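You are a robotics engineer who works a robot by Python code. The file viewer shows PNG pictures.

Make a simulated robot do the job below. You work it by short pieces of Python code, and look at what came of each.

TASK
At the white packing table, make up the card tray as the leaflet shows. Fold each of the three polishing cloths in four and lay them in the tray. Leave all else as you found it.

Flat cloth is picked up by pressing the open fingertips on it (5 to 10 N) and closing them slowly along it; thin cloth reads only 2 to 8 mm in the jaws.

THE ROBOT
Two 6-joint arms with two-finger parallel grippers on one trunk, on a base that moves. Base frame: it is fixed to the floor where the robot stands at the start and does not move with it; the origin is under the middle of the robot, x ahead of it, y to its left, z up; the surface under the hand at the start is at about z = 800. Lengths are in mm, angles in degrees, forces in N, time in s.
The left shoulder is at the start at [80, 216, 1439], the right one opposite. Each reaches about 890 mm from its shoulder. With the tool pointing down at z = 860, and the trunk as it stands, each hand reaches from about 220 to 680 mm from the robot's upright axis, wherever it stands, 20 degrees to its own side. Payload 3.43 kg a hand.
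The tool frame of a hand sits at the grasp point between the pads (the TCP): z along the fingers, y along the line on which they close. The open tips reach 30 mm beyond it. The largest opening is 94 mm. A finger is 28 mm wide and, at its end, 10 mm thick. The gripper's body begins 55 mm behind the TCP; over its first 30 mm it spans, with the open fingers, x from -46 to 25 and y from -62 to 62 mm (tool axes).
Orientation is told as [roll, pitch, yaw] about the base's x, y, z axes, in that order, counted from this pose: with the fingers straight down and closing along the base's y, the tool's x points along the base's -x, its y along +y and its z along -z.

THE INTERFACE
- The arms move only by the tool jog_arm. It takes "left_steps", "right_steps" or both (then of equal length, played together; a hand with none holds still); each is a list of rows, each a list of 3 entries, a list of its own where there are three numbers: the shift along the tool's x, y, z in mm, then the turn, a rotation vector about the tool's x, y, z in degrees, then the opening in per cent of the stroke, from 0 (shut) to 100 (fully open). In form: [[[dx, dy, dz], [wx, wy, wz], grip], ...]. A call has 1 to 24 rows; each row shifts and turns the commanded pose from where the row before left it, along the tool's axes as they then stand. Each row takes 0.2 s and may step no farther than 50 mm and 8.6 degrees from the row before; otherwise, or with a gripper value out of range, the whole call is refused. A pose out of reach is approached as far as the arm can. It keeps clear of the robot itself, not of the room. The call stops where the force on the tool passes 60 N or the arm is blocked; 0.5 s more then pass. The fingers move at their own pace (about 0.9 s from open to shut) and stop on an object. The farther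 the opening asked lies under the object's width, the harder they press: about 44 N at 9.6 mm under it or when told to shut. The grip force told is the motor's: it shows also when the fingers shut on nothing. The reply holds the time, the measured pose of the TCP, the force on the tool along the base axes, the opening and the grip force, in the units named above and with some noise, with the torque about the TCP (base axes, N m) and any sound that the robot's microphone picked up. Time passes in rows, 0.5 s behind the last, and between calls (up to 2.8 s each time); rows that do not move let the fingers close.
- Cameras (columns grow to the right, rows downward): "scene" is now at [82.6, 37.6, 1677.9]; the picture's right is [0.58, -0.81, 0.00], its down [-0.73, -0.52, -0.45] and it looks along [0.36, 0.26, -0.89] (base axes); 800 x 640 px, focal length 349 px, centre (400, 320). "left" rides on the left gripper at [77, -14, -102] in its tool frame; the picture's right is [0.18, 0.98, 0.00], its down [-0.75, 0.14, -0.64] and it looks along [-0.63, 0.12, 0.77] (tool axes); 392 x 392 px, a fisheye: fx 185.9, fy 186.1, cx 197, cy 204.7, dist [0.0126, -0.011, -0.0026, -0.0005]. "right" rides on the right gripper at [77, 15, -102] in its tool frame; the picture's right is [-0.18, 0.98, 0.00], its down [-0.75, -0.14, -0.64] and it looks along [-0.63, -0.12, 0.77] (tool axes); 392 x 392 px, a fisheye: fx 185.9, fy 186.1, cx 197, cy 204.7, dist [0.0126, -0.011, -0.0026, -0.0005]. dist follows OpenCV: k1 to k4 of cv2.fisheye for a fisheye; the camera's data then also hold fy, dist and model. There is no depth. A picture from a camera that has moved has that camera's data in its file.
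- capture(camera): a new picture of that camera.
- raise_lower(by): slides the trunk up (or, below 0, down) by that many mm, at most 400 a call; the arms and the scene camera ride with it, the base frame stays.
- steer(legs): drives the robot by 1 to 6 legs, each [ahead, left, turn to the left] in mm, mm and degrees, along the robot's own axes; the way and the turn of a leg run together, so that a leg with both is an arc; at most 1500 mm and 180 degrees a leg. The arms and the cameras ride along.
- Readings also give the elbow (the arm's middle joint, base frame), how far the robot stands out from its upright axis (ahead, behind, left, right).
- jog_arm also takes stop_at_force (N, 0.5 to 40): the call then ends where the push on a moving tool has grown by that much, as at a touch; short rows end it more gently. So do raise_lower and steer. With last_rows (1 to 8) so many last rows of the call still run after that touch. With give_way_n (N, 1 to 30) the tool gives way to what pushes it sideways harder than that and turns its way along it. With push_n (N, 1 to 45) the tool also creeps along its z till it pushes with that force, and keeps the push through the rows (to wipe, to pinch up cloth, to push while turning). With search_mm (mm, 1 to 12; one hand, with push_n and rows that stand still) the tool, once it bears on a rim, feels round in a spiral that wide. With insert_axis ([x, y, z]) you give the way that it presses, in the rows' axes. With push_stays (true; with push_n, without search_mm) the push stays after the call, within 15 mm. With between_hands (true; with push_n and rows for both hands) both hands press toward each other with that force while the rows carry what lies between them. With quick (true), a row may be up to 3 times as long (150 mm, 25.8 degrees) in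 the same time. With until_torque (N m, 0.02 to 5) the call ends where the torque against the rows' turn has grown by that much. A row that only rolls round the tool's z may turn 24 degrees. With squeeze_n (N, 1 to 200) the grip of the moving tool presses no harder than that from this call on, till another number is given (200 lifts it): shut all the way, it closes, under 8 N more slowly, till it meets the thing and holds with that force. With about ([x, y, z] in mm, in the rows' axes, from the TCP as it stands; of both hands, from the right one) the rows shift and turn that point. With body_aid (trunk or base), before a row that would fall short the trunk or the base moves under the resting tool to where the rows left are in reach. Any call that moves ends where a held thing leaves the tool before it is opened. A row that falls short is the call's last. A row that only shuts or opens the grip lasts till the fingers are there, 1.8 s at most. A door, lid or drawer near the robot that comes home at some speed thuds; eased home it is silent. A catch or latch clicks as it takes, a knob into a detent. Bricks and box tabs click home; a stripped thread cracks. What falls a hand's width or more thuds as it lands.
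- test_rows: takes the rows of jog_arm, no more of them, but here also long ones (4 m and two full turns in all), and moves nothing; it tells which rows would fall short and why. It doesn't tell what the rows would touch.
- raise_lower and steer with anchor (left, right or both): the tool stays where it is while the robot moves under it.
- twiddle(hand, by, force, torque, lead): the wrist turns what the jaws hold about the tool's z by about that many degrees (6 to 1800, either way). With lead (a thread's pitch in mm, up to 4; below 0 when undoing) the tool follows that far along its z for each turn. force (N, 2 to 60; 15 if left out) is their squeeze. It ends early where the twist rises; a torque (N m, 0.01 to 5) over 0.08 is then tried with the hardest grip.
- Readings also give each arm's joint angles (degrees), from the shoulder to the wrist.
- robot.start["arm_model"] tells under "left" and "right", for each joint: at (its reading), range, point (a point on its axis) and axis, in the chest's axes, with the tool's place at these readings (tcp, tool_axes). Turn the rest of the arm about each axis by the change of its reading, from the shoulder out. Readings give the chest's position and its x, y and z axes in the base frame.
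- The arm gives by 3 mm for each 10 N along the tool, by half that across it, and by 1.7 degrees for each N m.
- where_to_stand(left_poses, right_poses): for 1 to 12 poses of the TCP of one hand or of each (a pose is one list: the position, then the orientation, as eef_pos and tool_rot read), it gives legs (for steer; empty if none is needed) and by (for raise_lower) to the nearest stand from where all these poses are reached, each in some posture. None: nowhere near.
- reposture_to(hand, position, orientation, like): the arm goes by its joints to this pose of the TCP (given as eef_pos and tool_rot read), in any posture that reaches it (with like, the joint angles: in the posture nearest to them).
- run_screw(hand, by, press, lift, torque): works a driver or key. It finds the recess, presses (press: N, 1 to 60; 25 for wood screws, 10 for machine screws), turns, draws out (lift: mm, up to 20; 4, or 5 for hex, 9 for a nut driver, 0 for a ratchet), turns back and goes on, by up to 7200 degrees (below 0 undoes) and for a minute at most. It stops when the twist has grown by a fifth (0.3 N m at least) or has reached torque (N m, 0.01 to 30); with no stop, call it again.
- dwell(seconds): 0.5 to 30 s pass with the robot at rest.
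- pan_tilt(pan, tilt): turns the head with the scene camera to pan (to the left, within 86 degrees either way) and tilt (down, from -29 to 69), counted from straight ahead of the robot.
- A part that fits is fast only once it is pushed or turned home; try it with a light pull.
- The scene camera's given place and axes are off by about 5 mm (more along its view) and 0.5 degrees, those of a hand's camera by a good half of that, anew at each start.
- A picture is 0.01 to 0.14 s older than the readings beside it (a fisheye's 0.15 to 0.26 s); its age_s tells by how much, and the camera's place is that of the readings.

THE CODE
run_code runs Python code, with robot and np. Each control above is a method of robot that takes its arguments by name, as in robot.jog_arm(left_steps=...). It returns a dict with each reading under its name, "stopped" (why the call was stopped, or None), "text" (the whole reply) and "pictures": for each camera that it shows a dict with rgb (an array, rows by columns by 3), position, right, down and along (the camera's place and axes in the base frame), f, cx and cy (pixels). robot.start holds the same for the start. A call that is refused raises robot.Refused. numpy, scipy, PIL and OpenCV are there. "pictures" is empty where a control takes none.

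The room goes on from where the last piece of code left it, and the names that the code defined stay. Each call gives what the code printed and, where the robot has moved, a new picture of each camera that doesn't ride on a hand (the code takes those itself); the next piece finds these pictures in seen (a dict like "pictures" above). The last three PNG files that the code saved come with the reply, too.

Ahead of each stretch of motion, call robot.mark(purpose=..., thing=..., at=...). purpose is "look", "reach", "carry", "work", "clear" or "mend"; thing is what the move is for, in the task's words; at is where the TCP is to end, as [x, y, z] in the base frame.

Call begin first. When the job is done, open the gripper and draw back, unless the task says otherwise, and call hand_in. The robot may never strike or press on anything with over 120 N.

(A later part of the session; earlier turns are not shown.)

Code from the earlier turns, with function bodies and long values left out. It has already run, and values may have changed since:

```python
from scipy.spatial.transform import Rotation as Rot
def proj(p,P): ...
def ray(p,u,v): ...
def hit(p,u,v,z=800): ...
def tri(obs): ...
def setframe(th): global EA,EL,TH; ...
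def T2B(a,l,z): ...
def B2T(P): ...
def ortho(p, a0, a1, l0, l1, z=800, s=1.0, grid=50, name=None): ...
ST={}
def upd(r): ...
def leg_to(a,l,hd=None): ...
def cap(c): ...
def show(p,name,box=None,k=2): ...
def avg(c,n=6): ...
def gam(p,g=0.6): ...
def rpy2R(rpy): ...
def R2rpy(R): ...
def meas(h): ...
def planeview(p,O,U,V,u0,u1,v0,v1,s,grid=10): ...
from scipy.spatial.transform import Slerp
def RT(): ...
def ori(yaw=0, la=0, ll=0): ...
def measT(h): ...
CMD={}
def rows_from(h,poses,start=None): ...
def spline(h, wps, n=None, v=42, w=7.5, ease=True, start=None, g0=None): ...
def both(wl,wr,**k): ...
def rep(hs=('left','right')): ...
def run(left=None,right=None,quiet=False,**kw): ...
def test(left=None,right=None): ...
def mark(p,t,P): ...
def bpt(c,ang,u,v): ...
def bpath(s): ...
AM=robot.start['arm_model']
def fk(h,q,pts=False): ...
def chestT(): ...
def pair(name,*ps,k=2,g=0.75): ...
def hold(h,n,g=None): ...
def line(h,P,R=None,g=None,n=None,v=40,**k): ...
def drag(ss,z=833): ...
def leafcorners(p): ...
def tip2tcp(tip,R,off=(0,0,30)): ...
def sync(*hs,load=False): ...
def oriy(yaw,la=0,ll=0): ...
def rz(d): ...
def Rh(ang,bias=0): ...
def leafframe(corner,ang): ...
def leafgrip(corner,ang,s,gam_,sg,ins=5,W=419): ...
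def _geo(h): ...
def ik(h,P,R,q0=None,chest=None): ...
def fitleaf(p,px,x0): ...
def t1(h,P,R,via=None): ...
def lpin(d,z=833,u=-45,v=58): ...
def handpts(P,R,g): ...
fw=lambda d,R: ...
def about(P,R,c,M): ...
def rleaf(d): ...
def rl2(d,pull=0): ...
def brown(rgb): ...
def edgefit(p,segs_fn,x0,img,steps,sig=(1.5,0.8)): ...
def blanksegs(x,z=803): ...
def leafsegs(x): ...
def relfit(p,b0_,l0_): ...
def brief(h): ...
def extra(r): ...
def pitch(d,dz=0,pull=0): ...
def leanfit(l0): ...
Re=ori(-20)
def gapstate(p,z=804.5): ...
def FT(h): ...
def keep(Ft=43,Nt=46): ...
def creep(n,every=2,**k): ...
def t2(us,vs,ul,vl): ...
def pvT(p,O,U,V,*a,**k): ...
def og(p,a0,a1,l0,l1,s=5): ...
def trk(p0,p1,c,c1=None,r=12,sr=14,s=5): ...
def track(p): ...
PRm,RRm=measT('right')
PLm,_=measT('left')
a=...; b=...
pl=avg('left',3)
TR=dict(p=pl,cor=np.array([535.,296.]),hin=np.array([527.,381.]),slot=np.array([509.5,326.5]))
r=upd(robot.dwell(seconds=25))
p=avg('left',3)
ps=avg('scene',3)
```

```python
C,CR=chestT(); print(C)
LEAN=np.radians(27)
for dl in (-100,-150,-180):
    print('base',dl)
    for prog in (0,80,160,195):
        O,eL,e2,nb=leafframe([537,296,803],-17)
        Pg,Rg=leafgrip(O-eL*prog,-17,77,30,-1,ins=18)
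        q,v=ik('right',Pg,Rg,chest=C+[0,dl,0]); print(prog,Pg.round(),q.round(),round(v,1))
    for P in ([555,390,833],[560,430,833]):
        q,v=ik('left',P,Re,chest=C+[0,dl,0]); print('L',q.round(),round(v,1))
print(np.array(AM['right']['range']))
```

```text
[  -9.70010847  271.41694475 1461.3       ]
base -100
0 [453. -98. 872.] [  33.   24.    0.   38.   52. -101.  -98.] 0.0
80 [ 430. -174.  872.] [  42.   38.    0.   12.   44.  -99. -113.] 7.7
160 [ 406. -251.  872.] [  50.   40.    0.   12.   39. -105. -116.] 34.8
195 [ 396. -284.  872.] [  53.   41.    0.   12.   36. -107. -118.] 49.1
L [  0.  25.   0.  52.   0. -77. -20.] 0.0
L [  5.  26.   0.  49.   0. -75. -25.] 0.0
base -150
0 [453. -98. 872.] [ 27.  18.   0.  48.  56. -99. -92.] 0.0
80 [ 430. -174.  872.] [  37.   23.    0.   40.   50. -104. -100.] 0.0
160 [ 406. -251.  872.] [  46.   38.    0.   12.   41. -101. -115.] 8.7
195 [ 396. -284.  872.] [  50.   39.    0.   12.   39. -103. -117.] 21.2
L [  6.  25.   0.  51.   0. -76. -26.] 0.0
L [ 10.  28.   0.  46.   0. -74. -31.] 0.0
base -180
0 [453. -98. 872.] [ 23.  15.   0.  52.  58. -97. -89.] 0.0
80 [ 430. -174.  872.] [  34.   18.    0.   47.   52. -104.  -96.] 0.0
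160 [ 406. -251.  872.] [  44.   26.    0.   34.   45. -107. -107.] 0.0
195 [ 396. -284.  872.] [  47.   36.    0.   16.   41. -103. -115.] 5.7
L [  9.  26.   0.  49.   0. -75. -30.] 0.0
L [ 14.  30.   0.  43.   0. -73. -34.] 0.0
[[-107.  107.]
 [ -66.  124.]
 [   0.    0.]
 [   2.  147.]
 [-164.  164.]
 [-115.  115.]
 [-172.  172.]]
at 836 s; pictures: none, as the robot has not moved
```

```python
mark('mend','leaflet (stand so that it can be pulled off the blank)',measT('right')[0])
leg=leg_to(-10,92); print(leg)
r=upd(robot.steer(legs=[leg],anchor='both')); print(r['stopped'],extra(r)); rep()
sync()
print(chestT()[0])
ps=avg('scene',2); pl=avg('left',3)
xb,xl=relfit(ps,[403,325,-16],[531,297,-25.8,26.7])
track(pl)
ortho(ps,200,760,-300,560,z=803,s=1.3,name='o.png')
```

```text
[0.5777714939614558, -183.14597989705533, -0.30000000000000426]
None []
left P [559.8 388.6 843.5] cmd-meas [ 2.4 -5.5  4.5] z [-0.    0.01 -1.  ] F [1.6 0.1 1.9] w 0.0 gf 34.2 J [9.3, 26.3, 0.0, 51.4, -0.8, -77.7, -29.0]
right P [387.1 -86.3 871.9] cmd-meas [-0.1 -2.6  0.3] z [ 0.18  0.88 -0.44] F [ 0.3 -0.9 -1.2] w 7.0 gf 44.5 J [26.9, -1.8, 0.0, 73.2, 60.6, -95.1, -82.6]
[  -9.54947168   91.38953764 1461.3       ]
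[379.1 334.  -15.7] [533.5 297.9 -26.6  27.4] rel 10.9 corner u,v 158.4 7.0
t 840.7 cor [536.8 297.4] hin [532.2 382.4] blank ang -14.9 corner beyond hinge 26.3 v 7.5 [0.99, 0.96, 0.94]
at 844 s; pictures: scene, o.png
```

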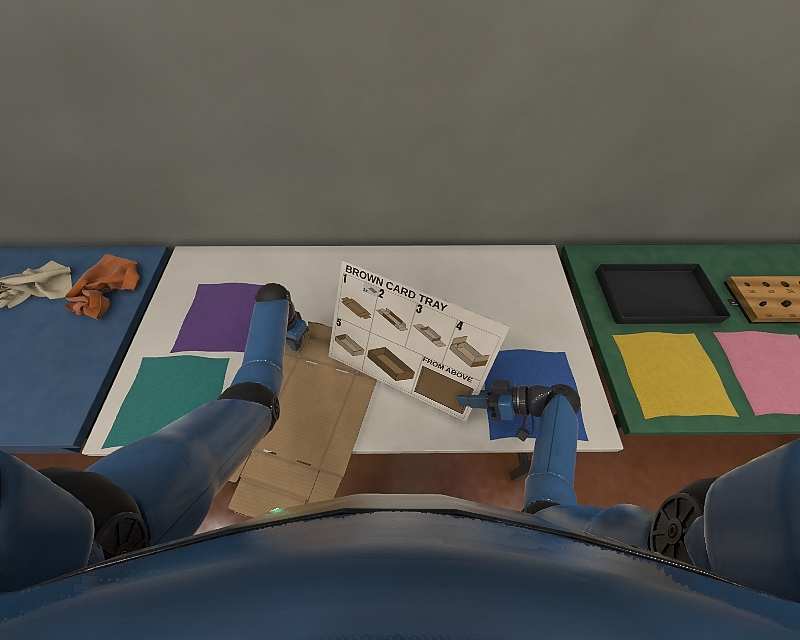

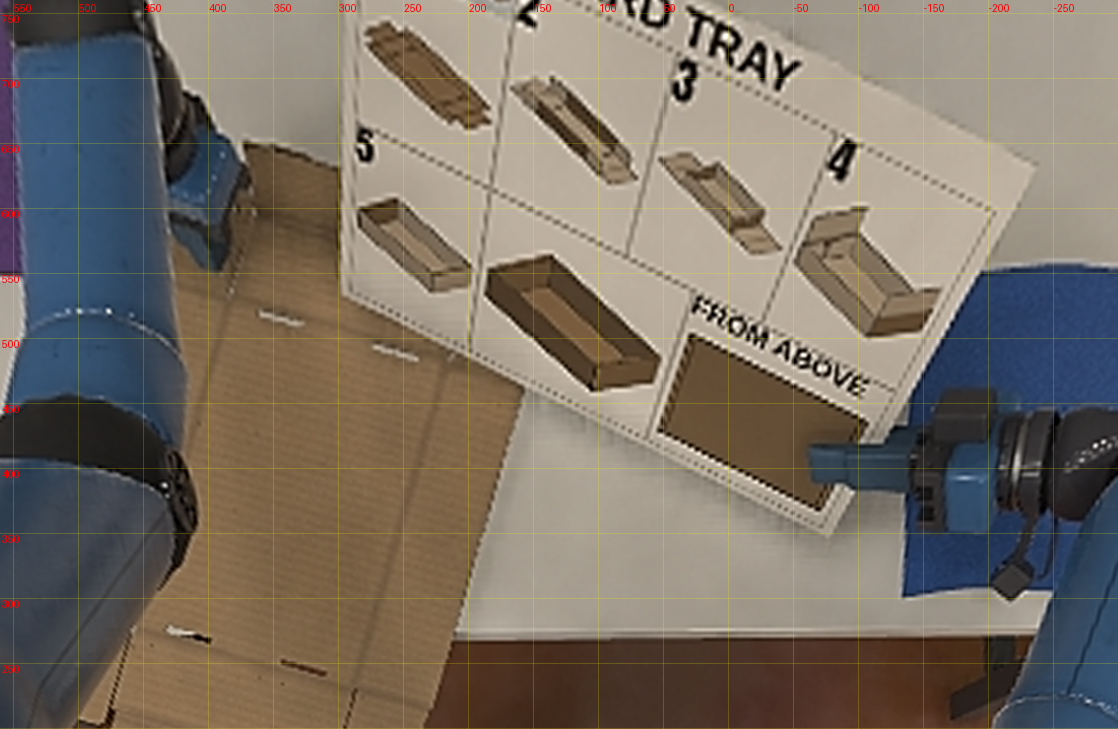

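```python
SEAT=np.array([566.,386.])
Pm,Rm=CMD['right']; P2,R2_=about(Pm,Rm,np.array([*SEAT,803]),rz(7))
mark('mend','leaflet (turn it clear of the table edge, hold the blank down)',P2)
a,b=both([([*SEAT,842],Re,0),([*SEAT,839],Re,0)],[(P2,R2_,0)],v=14)
run(a,b,quiet=True)
run(line('left',[*SEAT,819],Re,0,v=6),quiet=True)
pl=avg('left',3)
def rot2(p,c,d): return c+rz(d)[:2,:2]@(p-c)
def track(p,guess=None,sr=14):
    out={}
    for k in('cor','hin','slot'):
        out[k],q=trk(TR['p'],p,TR[k],None if guess is None else guess(TR[k]),r=11,sr=sr); out[k+'q']=round(q,2)
    d=out['hin']-out['slot']; t=np.arctan2(-d[0],d[1])+np.radians(16.7-12.5)
    e=out['cor']-out['hin']; eu=np.array([np.cos(t),np.sin(t)]); ev=np.array([-np.sin(t),np.cos(t)]); u=e@eu; v=e@ev+88.5
    f=measT('left')[0][:2]-out['hin']; Pr,Rr=measT('right'); la=np.degrees(np.arctan2(-Rr[1,1],-Rr[0,1]))
    eL2=np.array([-np.sin(np.radians(la)),np.cos(np.radians(la))]); ins=419-(out['cor']-Pr[:2])@eL2
    print(f"t {ST['time_s']:.0f} cor {out['cor'].round(1)} hin {out['hin'].round(1)} bang {np.degrees(t):.1f} lang {la:.1f} | corner u {u:.1f} v {v:.1f} | finger u {f@eu+133:.0f} v {f@ev+88.5:.0f} ins {ins:.1f}",[out[k+'q'] for k in('cor','hin','slot')])
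    TR.update(p=p,cor=out['cor'],hin=out['hin'],slot=out['slot'],bang=np.degrees(t),lang=la,u=u,v=v,fu=f@eu+133,fv=f@ev+88.5,ins=ins,q=min(out[k+'q'] for k in('cor','hin','slot')))
track(pl,lambda x:rot2(x,SEAT,7))
def keep(Ft=46,Nt=45,smax=9):
    PLm=measT('left')[0]; PRm=measT('right')[0]; d=PRm-PLm; d[2]=0; d/=np.linalg.norm(d)
    f=-FT('right')@d; s=np.clip((Ft-f)*0.7,-3,smax); dz=np.clip((FT('left')[2]-Nt)*0.3,-1.5,2)
    a=line('left',CMD['left'][0]+[0,0,dz],n=3) if abs(dz)>0.7 else None
    b=line('right',CMD['right'][0]+d*s,n=3) if abs(s)>0.7 else None
    if a or b: return run(a,b,quiet=True)
def load():
    d=measT('right')[0]-measT('left')[0]; d[2]=0; d/=np.linalg.norm(d)
    mark('mend','leaflet (pull it off the blank)',CMD['right'][0]+d*50)
    return run(None,line('right',CMD['right'][0]+d*27,n=7),quiet=True)
load(); rep()
for i in range(4):
    ok=creep(2,every=2,Ft=47,Nt=45); p=avg('left',2); track(p)
    if not ok or TR['fv']>138 or TR['ins']<-8: break
ortho(gam(p,.7),480,640,200,460,z=803,s=4,grid=10,name='o.png')
```

```text
t 847 cor [546.4 294.9] hin [530.3 379.7] bang -7.7 lang -19.0 | corner u 27.3 v 6.6 | finger u 168 v 100 ins 9.1 [0.98, 0.86, 0.95]
left P [568.1 379.6 833.4] cmd-meas [ -2.1   6.4 -14.4] z [-0.   -0.03 -1.  ] F [ -4.4 -22.3  33.8] w 0.0 gf 33.9 J [8.9, 30.4, 0.0, 42.1, 1.5, -73.2, -29.0]
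right P [ 438.5 -117.   872.3] cmd-meas [  0.9 -13.8  -0.4] z [ 0.07  0.9  -0.44] F [ 9.  35.9  2.2] w 7.0 gf 43.8 J [26.4, 13.4, 0.0, 53.7, 57.6, -98.1, -89.5]
914.3 l P[569.2 379.5 833.1] F[ -4.7 -21.   39.6] T[-0.59  0.55  0.04] r P[ 433.8 -135.5  872.3] F[ 7.9 30.   0.3] T[-0.03  0.15 -0.02] 7.0 []
t 914 cor [560.4 308.9] hin [530.7 390.1] bang -7.1 lang -18.7 | corner u 39.5 v 11.6 | finger u 173 v 83 ins -42.6 [0.31, 0.45, 0.67]
at 916 s; pictures: scene, o.png
```

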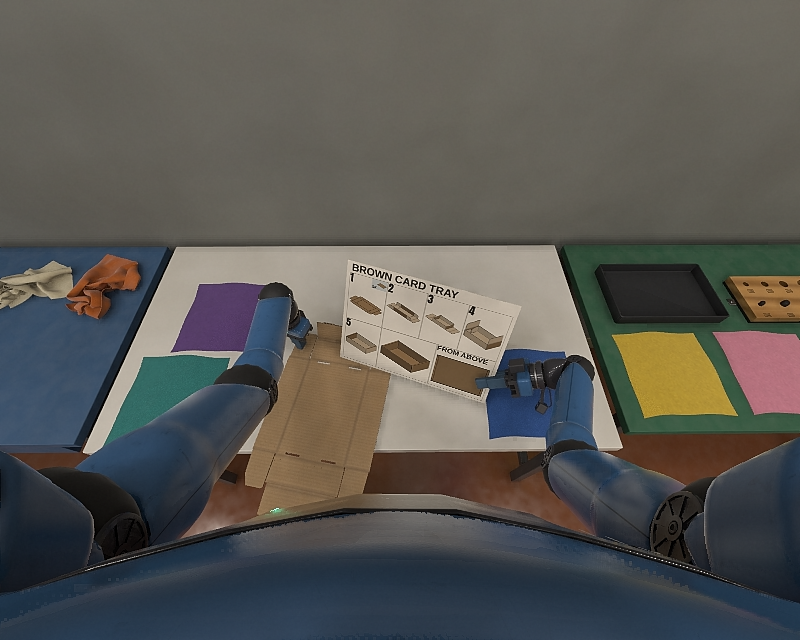

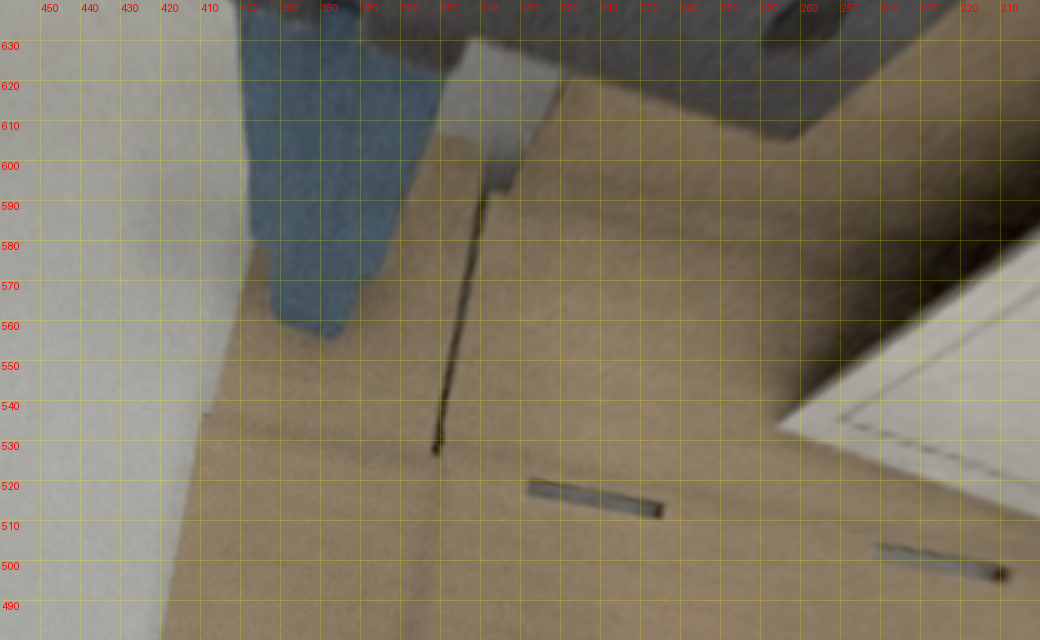

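```python
upd(robot.dwell(seconds=0.5))
PRm,RRm=measT('right'); PLm,_=measT('left')
H0=np.array([527.,351.]); 
Pr=PRm+[0.5,2,0]
for dth,H1 in ((8,(562,385)),(6,(560,385)),(5,(560,385))):
    P2,R2_=about(Pr,RRm,np.array([*H0,803]),rz(dth)); P2=P2+np.array([*(np.array(H1)-H0),2])
    q,v=ik('right',P2,R2_); print(dth,P2.round(),q.round(),round(v,1))
```

```text
8 [ 538. -108.  874.] [  19.   40.    0.   12.   56.  -91. -102.] 37.7
6 [ 518. -107.  874.] [  20.   38.    0.   12.   57.  -89. -103.] 20.4
5 [ 510. -106.  874.] [  20.   38.    0.   12.   57.  -89. -103.] 12.5
at 919 s; pictures: scene
```

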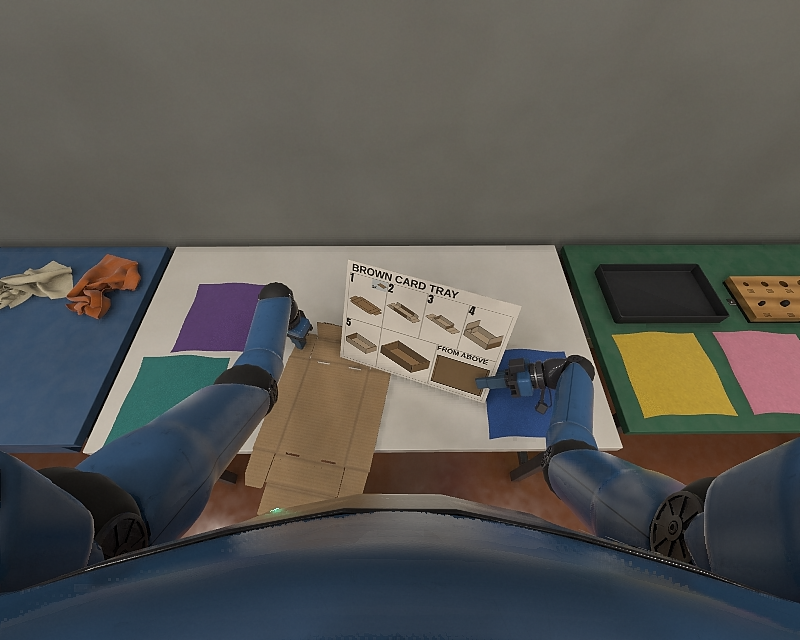

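```python
C,CR=chestT()
for dz in (-40,-70):
    print('dz',dz)
    P2,R2_=about(Pr,RRm,np.array([*H0,803]),rz(8)); P2=P2+np.array([35,34,2])
    q,v=ik('right',P2,R2_,chest=C+[0,0,dz]); print(P2.round(),q.round(),round(v,1))
    q,v=ik('right',Pr,RRm,chest=C+[0,0,dz]); print(Pr.round(),q.round(),round(v,1))
    for nm,h,P,R in (('pin','right',[362,330,833],ori(0,0,0)),('hook0','right',[555,255,835],ori(-10,15,0)),('hook1','right',[555,100,835],ori(-10,15,0)),('hookv','right',[555,255,835],ori(-10,0,0)),('pinch','left',[562,385,835],ori(0,0,0)),('edge','left',[545,425,833],ori(0,0,-4))):
        q,v=ik(h,P,R,chest=[C[0],240,C[2]+dz]); print(nm,q.round(),round(v,1))
print(ori(0,0,0),ori(0,20,0)[:,2],ori(0,0,20)[:,2])
```

```text
dz -40
[ 538. -108.  874.] [  19.   42.    0.   12.   56.  -92. -100.] 10.4
[ 434. -134.  872.] [  29.   11.    0.   65.   58. -105.  -83.] 0.0
pin [-46.  11.   0.  79.   0. -90.  46.] 0.0
hook0 [-28.  24.   0.  59.  -7. -70.  40.] 0.0
hook1 [-10.  14.   0.  73.  -3. -73.  20.] 0.0
hookv [-25.  35.   0.  41.   0. -77.  35.] 0.0
pinch [ -8.  25.   0.  58.   0. -84.   8.] 0.0
edge [ -2.  21.   0.  65.   4. -86.   2.] 0.0
dz -70
[ 538. -108.  874.] [  19.   33.    0.   37.   57. -100.  -88.] 0.0
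[ 434. -134.  872.] [  29.    9.    0.   73.   60. -108.  -78.] 0.0
pin [-46.  11.   0.  84.   0. -96.  46.] 0.0
hook0 [-28.  23.   0.  66.  -7. -76.  39.] 0.0
hook1 [-10.  14.   0.  80.  -3. -79.  20.] 0.0
hookv [-25.  33.   0.  51.   0. -84.  35.] 0.0
pinch [ -8.  24.   0.  65.   0. -90.   8.] 0.0
edge [ -2.  20.   0.  71.   4. -92.   2.] 0.0
[[-1.  0.  0.]
 [ 0.  1.  0.]
 [ 0.  0. -1.]] [ 0.34202014  0.         -0.93969262] [ 0.          0.34202014 -0.93969262]
at 919 s; pictures: none, as the robot has not moved
```

```python
P2,R2_=about(Pr,RRm,np.array([*H0,803]),rz(8)); P2=P2+np.array([35,34,2])
mark('mend','card blank and leaflet (lay them square, clear of the cloths)',P2)
a,b=both([(np.array([PLm[0],PLm[1],830]),Re,0)],[(Pr,RRm,0)],v=7); run(a,b,quiet=True)
run(spline('left',[(np.array([PLm[0],PLm[1]+1,845]),Re,0),(np.array([545,410,868]),ori(-2,0,-4),45)],v=16),quiet=True)
r=upd(robot.raise_lower(by=-60,anchor='both')); print(r['stopped'],extra(r)); rep()
r=run(None,line('right',P2,R2_,v=14))
ps=avg('scene',2); pl=avg('left',3)
xb,xl=relfit(ps,[430,300,-2],[580,299,-11,27])
ortho(ps,200,760,-300,560,z=803,s=1.3,name='o.png')
ortho(gam(pl,.7),480,660,220,500,z=803,s=4,grid=10,name='l.png')
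```

```text
None []
left P [545.4 410.2 868.4] cmd-meas [-0.4 -0.2 -0.4] z [-0.   -0.07 -1.  ] F [ 1.7 -0.2  1.5] w 42.3 gf 0.0 J [14.0, 22.0, 0.0, 73.6, 3.8, -96.7, -15.4]
right P [ 433.9 -133.8  872.4] cmd-meas [ 0.2 -0.3 -0.1] z [ 0.07  0.9  -0.43] F [ 0.5 -1.1 -1.1] w 7.0 gf 43.7 J [28.9, 9.0, 0.0, 71.6, 59.2, -107.6, -78.9]
right P [ 536.9 -107.   873.9] cmd-meas [ 0.6 -1.2  0.4] z [-0.07  0.9  -0.43] F [ 0.3 -1.2 -3.1] w 7.0 gf 43.9 J [19.1, 33.1, 0.0, 34.6, 56.9, -99.6, -89.3]
[424.2 303.9  -1.8] [573.9 303.3 -10.6  30.5] rel 8.8 corner u,v 149.7 4.2
at 930 s; pictures: scene, o.png, l.png
```

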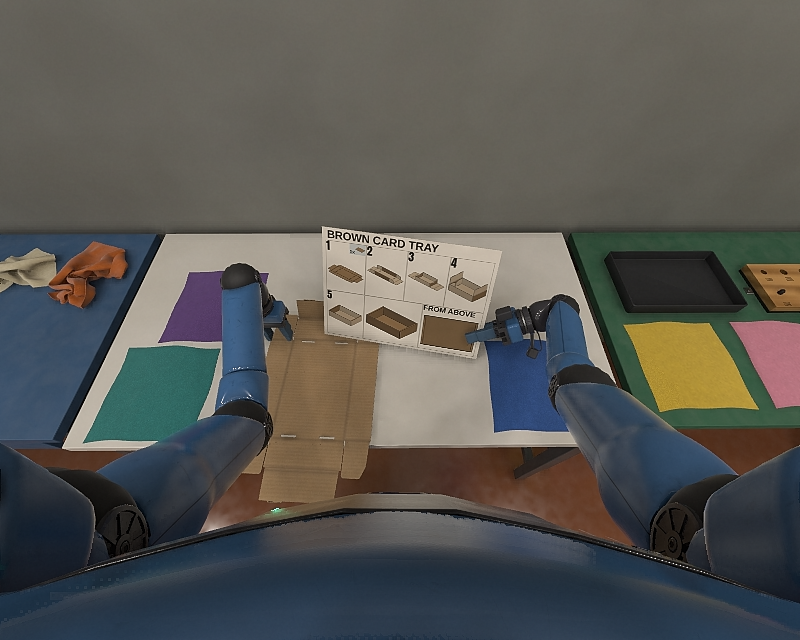

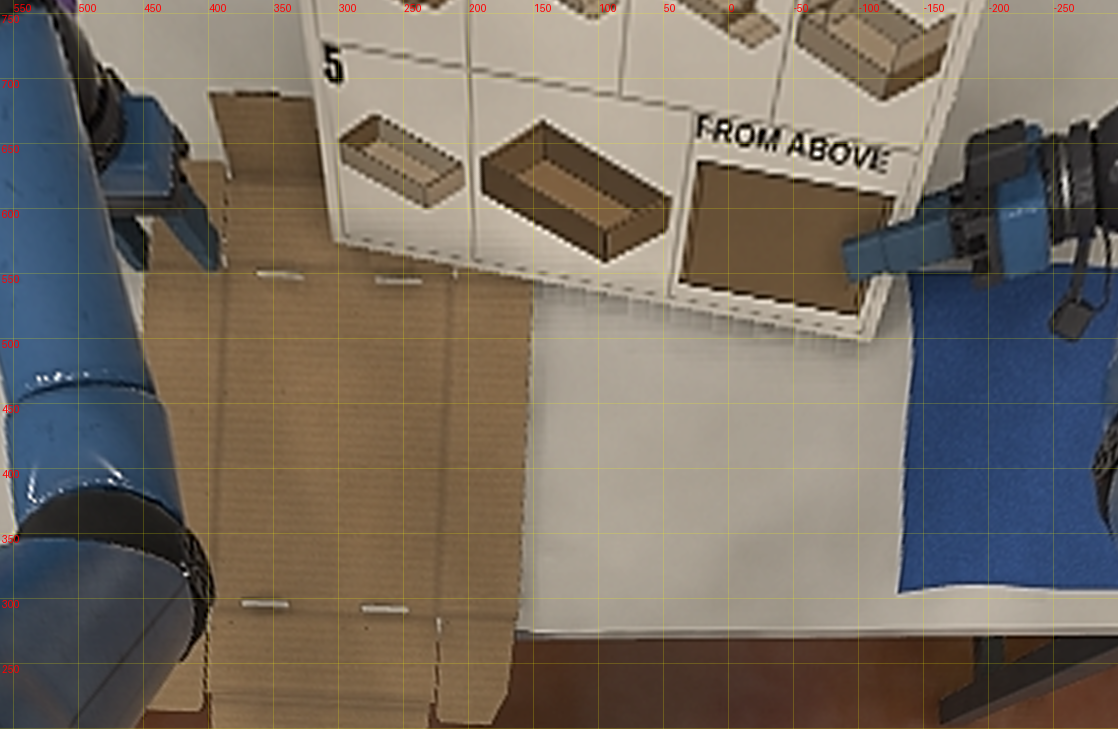

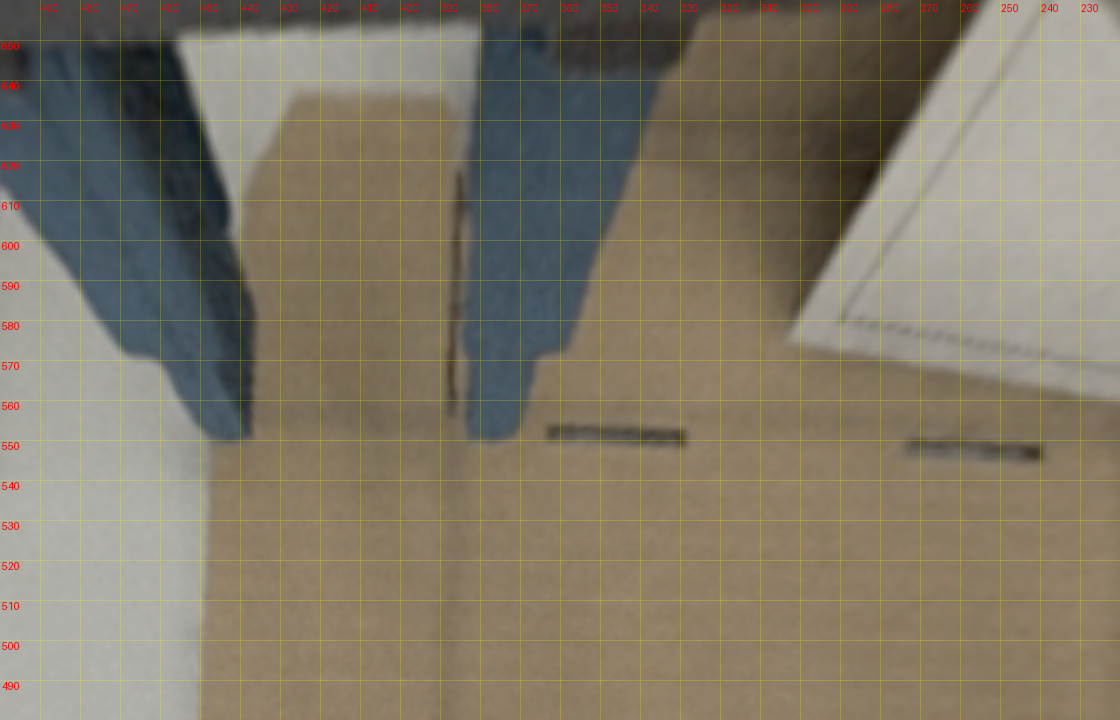

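```python
Pm,Rm=CMD['right']
mark('mend','leaflet (let go)',Pm+[-10,-52,14])
b=[(Pm+[0,0,-2],Rm,22)]*2
run(None,b,quiet=True)
Pm=CMD['right'][0]
Rv=ori(0,0,0)
Rh=Slerp([0,1],Rot.from_matrix([Rm,Rv]))
b=spline('right',[(Pm+[-10,-52,16],Rm,22),(np.array([455,-150,925]),Rh(0.3).as_matrix(),60),(np.array([390,-20,930]),Rh(0.8).as_matrix(),100),(np.array([372,110,900]),Rv,100)],v=38)
print(min(handpts(P,R,g)[:,2].min() for P,R,g in b)); test(None,b)
mark('mend','card blank (pin its base)',[362,330,833])
r=run(None,b)
r=upd(robot.steer(legs=[leg_to(-10,240)],anchor='left')); print(r['stopped'],extra(r)); sync(); rep()
ps=avg('scene',2); pl=avg('left',3)
ortho(ps,200,760,-300,560,z=803,s=1.3,name='o.png')
ortho(gam(pl,.7),480,660,220,500,z=803,s=4,grid=10,name='l.png')
```

```text
822.6736705270334
TEST ['every row is in reach']
right P [372.2 110.6 900.4] cmd-meas [-0.2 -0.6 -0.4] z [-0.   -0.01 -1.  ] F [-0.7 -1.8 -1.4] w 94.1 gf 0.0 J [-38.0, 5.2, 0.0, 102.6, -0.2, -108.0, 37.9]
None []
left P [545.6 408.1 868.2] cmd-meas [0. 0. 0.] z [-0.   -0.07 -1.  ] F [ 2.2 -0.5  1.6] w 42.3 gf 0.0 J [-3.9, 20.3, 0.0, 76.1, 4.0, -96.3, 2.5]
right P [369.2 258.4 900.1] cmd-meas [0. 0. 0.] z [ 0. -0. -1.] F [-0.4 -1.2 -0.9] w 94.1 gf 0.0 J [-38.0, 5.1, 0.0, 102.6, -0.1, -107.8, 37.8]
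at 942 s; pictures: scene, o.png, l.png
```

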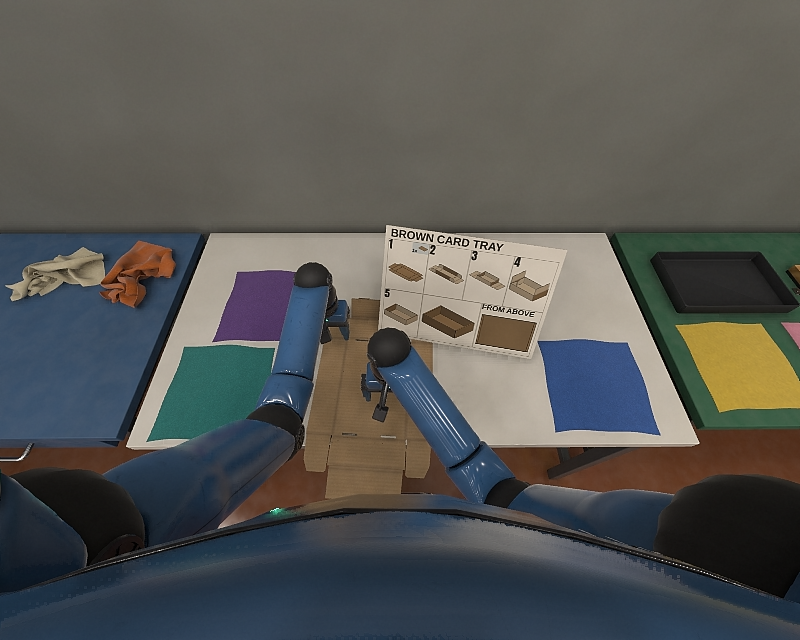

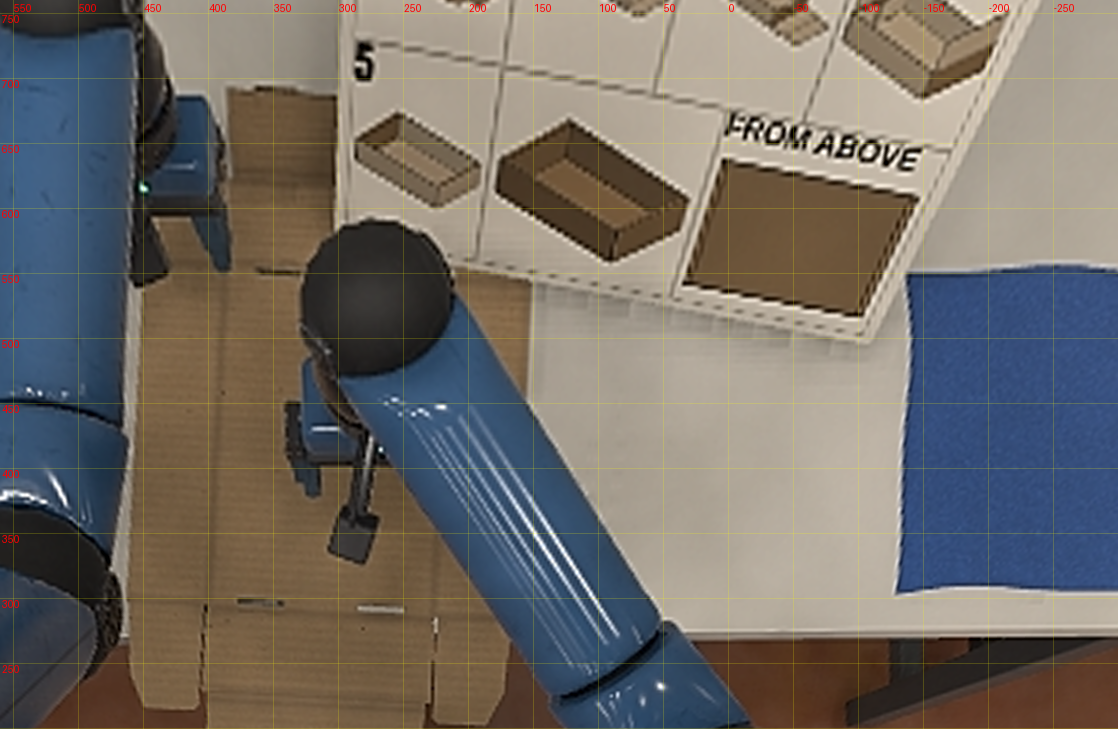

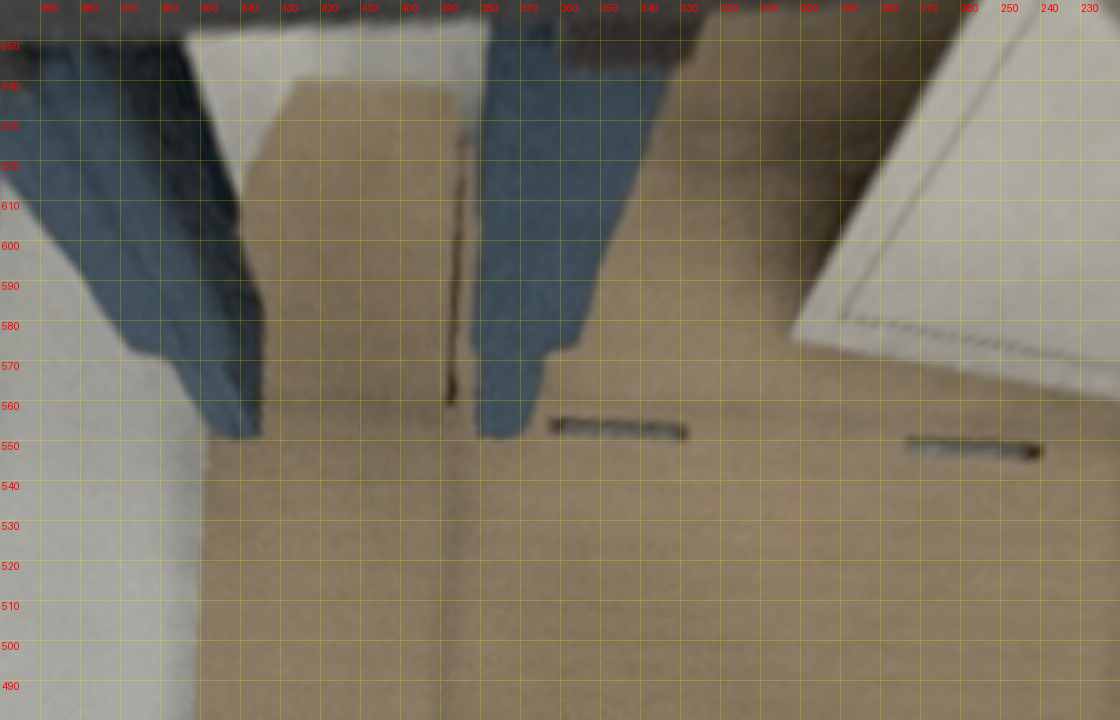

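```python
BC=np.array([421.7,304.2]); BA=-2.2
def W(u,v,z): return np.array([*bpt(BC,BA,u,v),z])
def padpose(pt,R,w,side=1): return np.asarray(pt,float)-R@np.array([0,side*w/2,30])
RL=oriy(BA,0,-3); RP=ori(BA)
mark('reach','card tray blank (pin the base, finger at the left long wall)',W(-65,5,833))
a,b=both([(padpose(W(105,156,818),RL,94),RL,100),(padpose(W(105,155,804),RL,94),RL,100)],[(W(-65,5,852),RP,100),(W(-65,5,836),RP,100)],v=18)
run(a,b)
pl0=avg('left',2)
a,b=both([(padpose(W(105,155,800.5),RL,94),RL,100)],[(W(-65,5,824),RP,100)],v=4)
run(a+[a[-1]],b+[b[-1]])
pl=avg('left',3)
ortho(gam(pl,.7),480,620,300,500,z=803,s=5,grid=10,name='l.png')
pair('h.png',pl,cap('right'))
Pm,Rm=measT('left'); print(Pm+Rm@[0,47,30],Pm+Rm@[0,-47,30])
```

```text
left P [531.2 409.4 836.4] cmd-meas [-0.3  0.3  0. ] z [-0.01 -0.05 -1.  ] F [ 1.4 -0.4  2.2] w 94.1 gf 0.0 J [-4.2, 18.0, 0.0, 73.8, 3.1, -91.9, 1.9]
right P [357.2 311.5 836. ] cmd-meas [-0.3  0.2 -0. ] z [-0. -0. -1.] F [-0.2 -0.2 -0.3] w 94.1 gf 0.1 J [-45.0, 8.5, 0.0, 86.9, 0.0, -95.6, 47.0]
left P [531.2 409.8 833.1] cmd-meas [-0.4 -0.1 -0.2] z [-0.   -0.05 -1.  ] F [ 1.2 -0.1  2.3] w 94.1 gf 0.0 J [-4.0, 18.3, 0.0, 72.5, 3.1, -90.9, 1.7]
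right P [357.4 311.9 833.3] cmd-meas [-0.4 -0.2 -9.3] z [ 0. -0. -1.] F [-3.9 -5.6 21.9] w 93.8 gf 0.1 J [-44.9, 8.6, 0.0, 86.0, -0.1, -94.6, 46.9]
[532.99385761 455.1753452  800.68137339] [529.2352184  361.37944743 805.60094578]
at 950 s; pictures: scene, l.png, h.png
```

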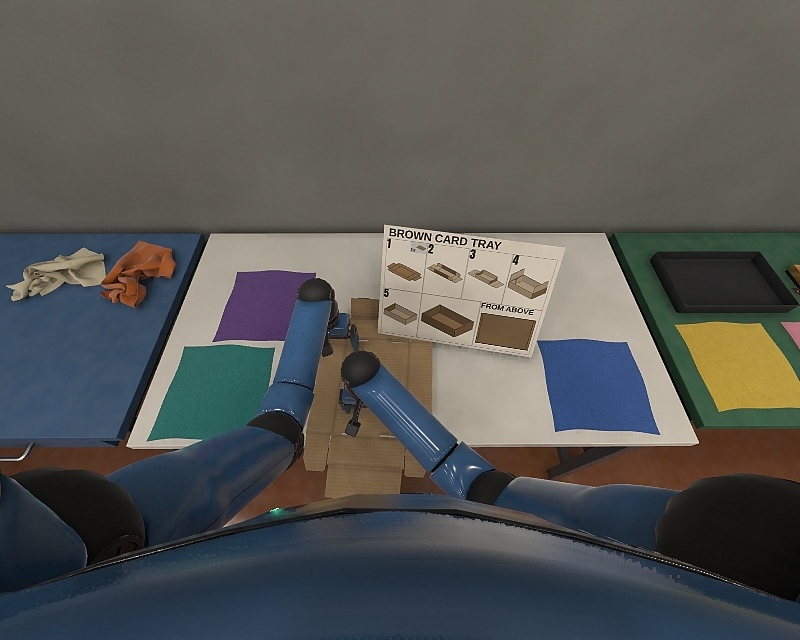

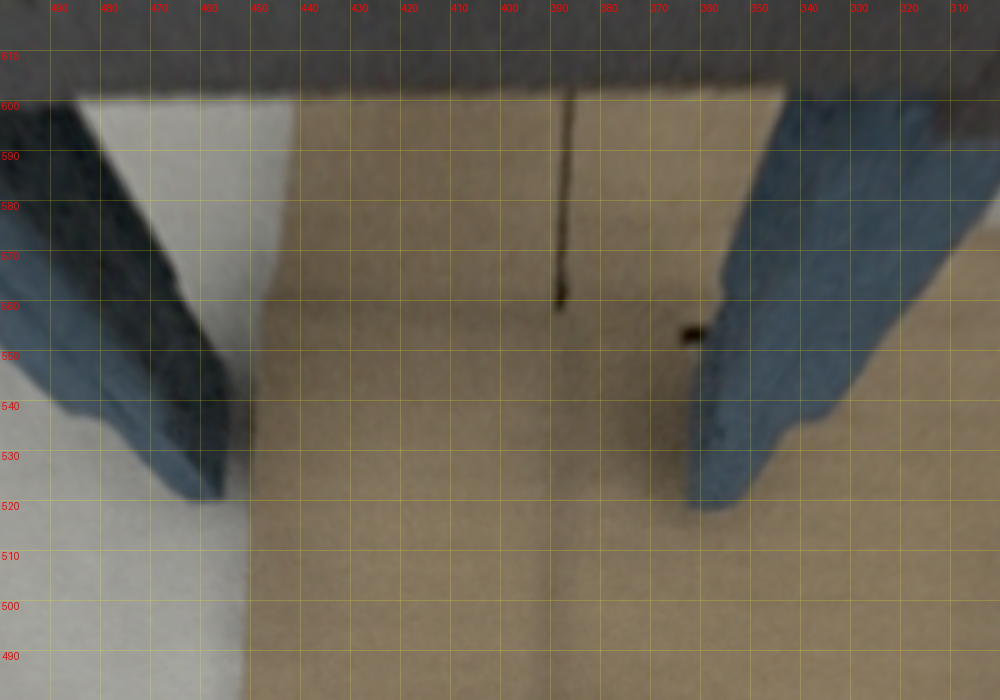

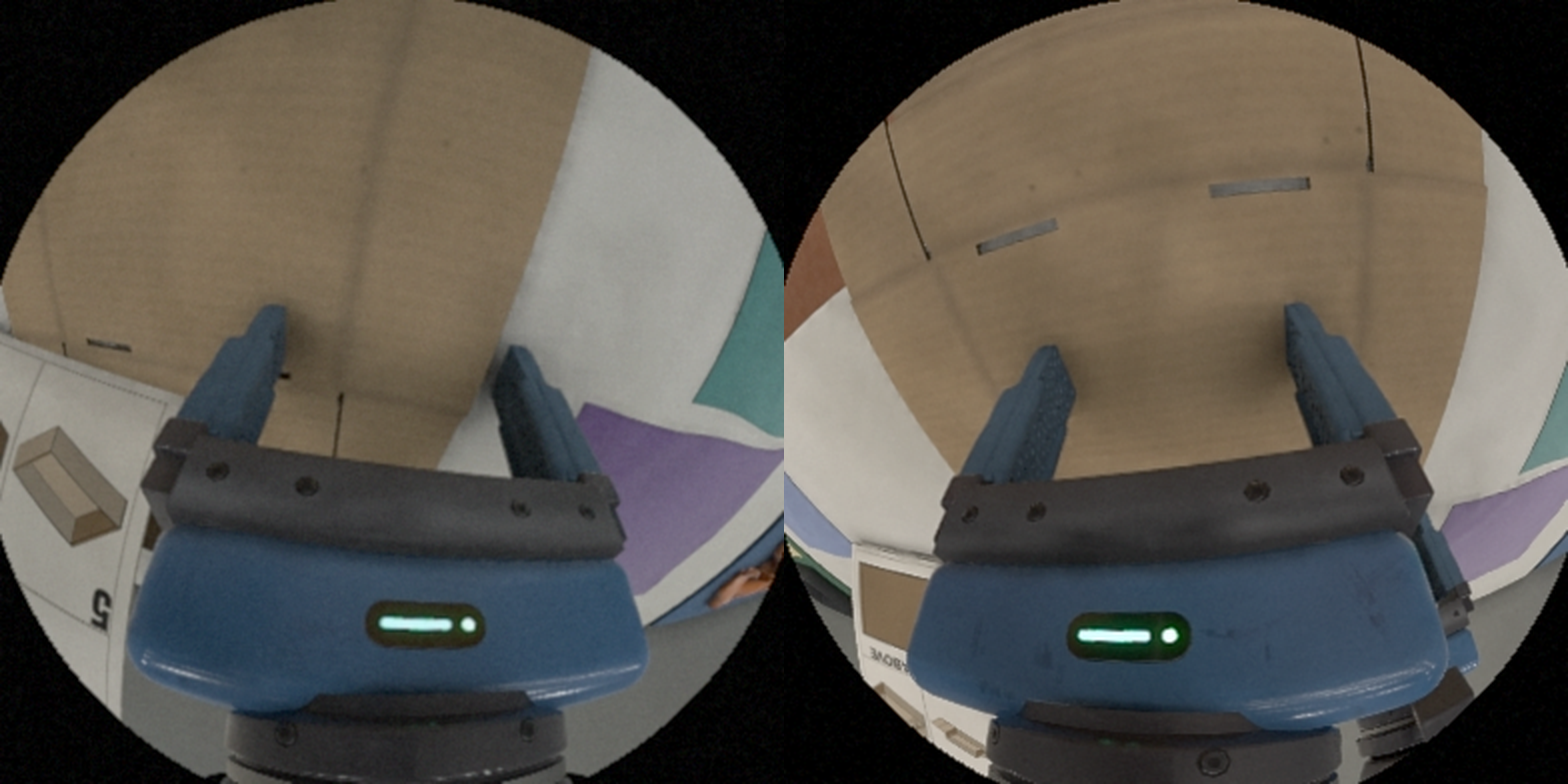

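```python
mark('work','card tray (raise the left long wall)',W(105,41,836))
def arcpt(phi,r,u=105,v0=88.8,z0=802.0,dz=-1.8): 
    f=np.radians(phi); return W(u,v0+r*np.cos(f),z0+r*np.sin(f)+dz)
a=line('left',padpose(arcpt(0,57.0),RL,94),RL,100,n=5); b=line('right',W(-65,5,819),RP,100,n=5)
run(a+[a[-1]],b+[b[-1]])
a=[(padpose(arcpt(f,57.0),RL,94),RL,100) for f in (1.5,4,8,12,17,22,27,31,34,35)]
run(a)
pl=avg('left',2)
pair('h.png',pl,cap('right'))
```

```text
left P [530.6 403.1 833.1] cmd-meas [-0.1 -2.6 -0.5] z [ 0.   -0.04 -1.  ] F [ 1.9  8.9 -0.1] w 94.1 gf 0.4 J [-5.2, 18.3, 0.0, 72.6, 2.5, -90.7, 2.8]
right P [357.6 312.2 833.2] cmd-meas [ -0.7  -0.5 -14.2] z [ 0.01 -0.   -1.  ] F [-2.4 -7.7 31.5] w 93.8 gf 0.0 J [-44.9, 8.6, 0.0, 86.0, -0.2, -94.5, 46.9]
left P [530.6 393.7 865.5] cmd-meas [-0.5 -3.5 -0.2] z [ 0.   -0.04 -1.  ] F [3.1 9.9 0.6] w 94.1 gf 0.3 J [-6.4, 18.1, 0.0, 78.6, 2.3, -96.5, 4.2]
at 957 s; pictures: scene, h.png
```

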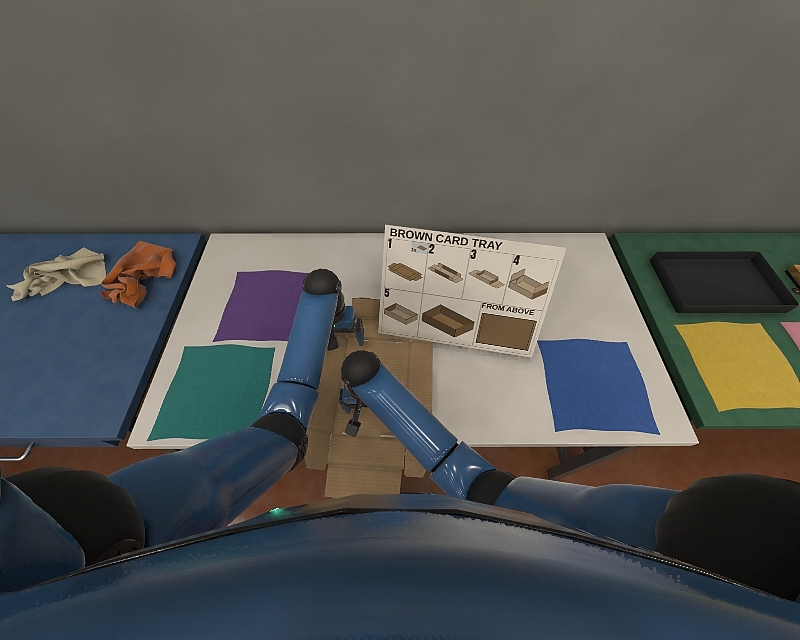

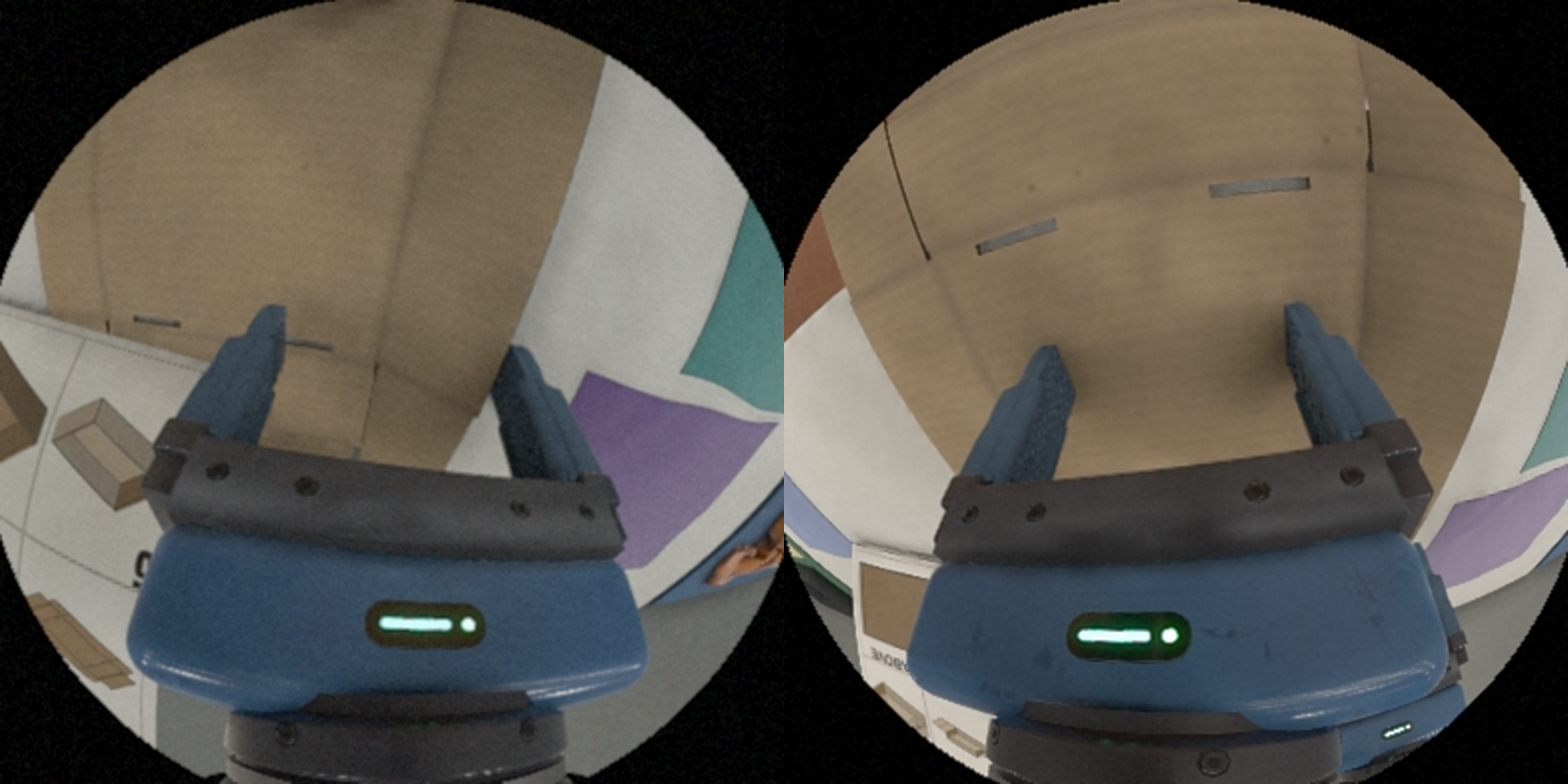

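```python
def wallpt(phi,s,u,v0=88.8,z0=803.0,off=0):
    f=np.radians(phi); return W(u,v0+s*np.cos(f)+off*np.sin(f),z0+s*np.sin(f)-off*np.cos(f))
Rk=lambda ll: oriy(BA,0,ll)
a=[(padpose(arcpt(f,57.0),Rk(ll),94),Rk(ll),100) for f,ll in ((38,-4),(44,-7),(50,-10),(56,-13))]
seq=[(62,52,106,-16,86),(67,43,109,-19,70),(69,33,112,-20,52),(70,23,115,-20,36),(70,14,118,-20,22),(70,9,119,-20,12),(70,8,119,-20,4)]
for f,s,u,ll,w in seq: a.append((padpose(wallpt(f,s,u,off=1),Rk(ll),w),Rk(ll),w/0.94))
Pf=tip2tcp(wallpt(70,8,119),Rk(-20)); a+=[(Pf,Rk(-20),0)]*4
test(a); print([np.linalg.norm(r[0]).round() for r in rows_from('left',a)])
r=run(a); rep()
pl=avg('left',2)
pair('h.png',pl,cap('right'))
```

```text
TEST ['every row is in reach']
[np.float64(3.0), np.float64(7.0), np.float64(7.0), np.float64(6.0), np.float64(2.0), np.float64(8.0), np.float64(13.0), np.float64(13.0), np.float64(12.0), np.float64(7.0), np.float64(4.0), np.float64(1.0), np.float64(0.0), np.float64(0.0), np.float64(0.0)]
left P [545.8 401.8 854.3] cmd-meas [ -1.3  -0.4 -15.6] z [-0.01 -0.37 -0.93] F [-1.4  3.4 32.5] w 11.5 gf 42.7 J [3.0, 21.7, 0.0, 68.3, 21.9, -91.9, -7.3]
left P [545.8 401.8 854.3] cmd-meas [ -1.3  -0.4 -15.6] z [-0.01 -0.37 -0.93] F [-1.4  3.4 32.5] w 11.5 gf 42.7 J [3.0, 21.7, 0.0, 68.3, 21.9, -91.9, -7.3]
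right P [356.3 312.  832.8] cmd-meas [  0.7  -0.3 -13.8] z [ 0.01 -0.   -1.  ] F [-0.8 -5.8 28.1] w 93.8 gf 0.1 J [-44.8, 8.9, 0.0, 85.3, -0.1, -94.3, 48.1]
at 964 s; pictures: scene, h.png
```

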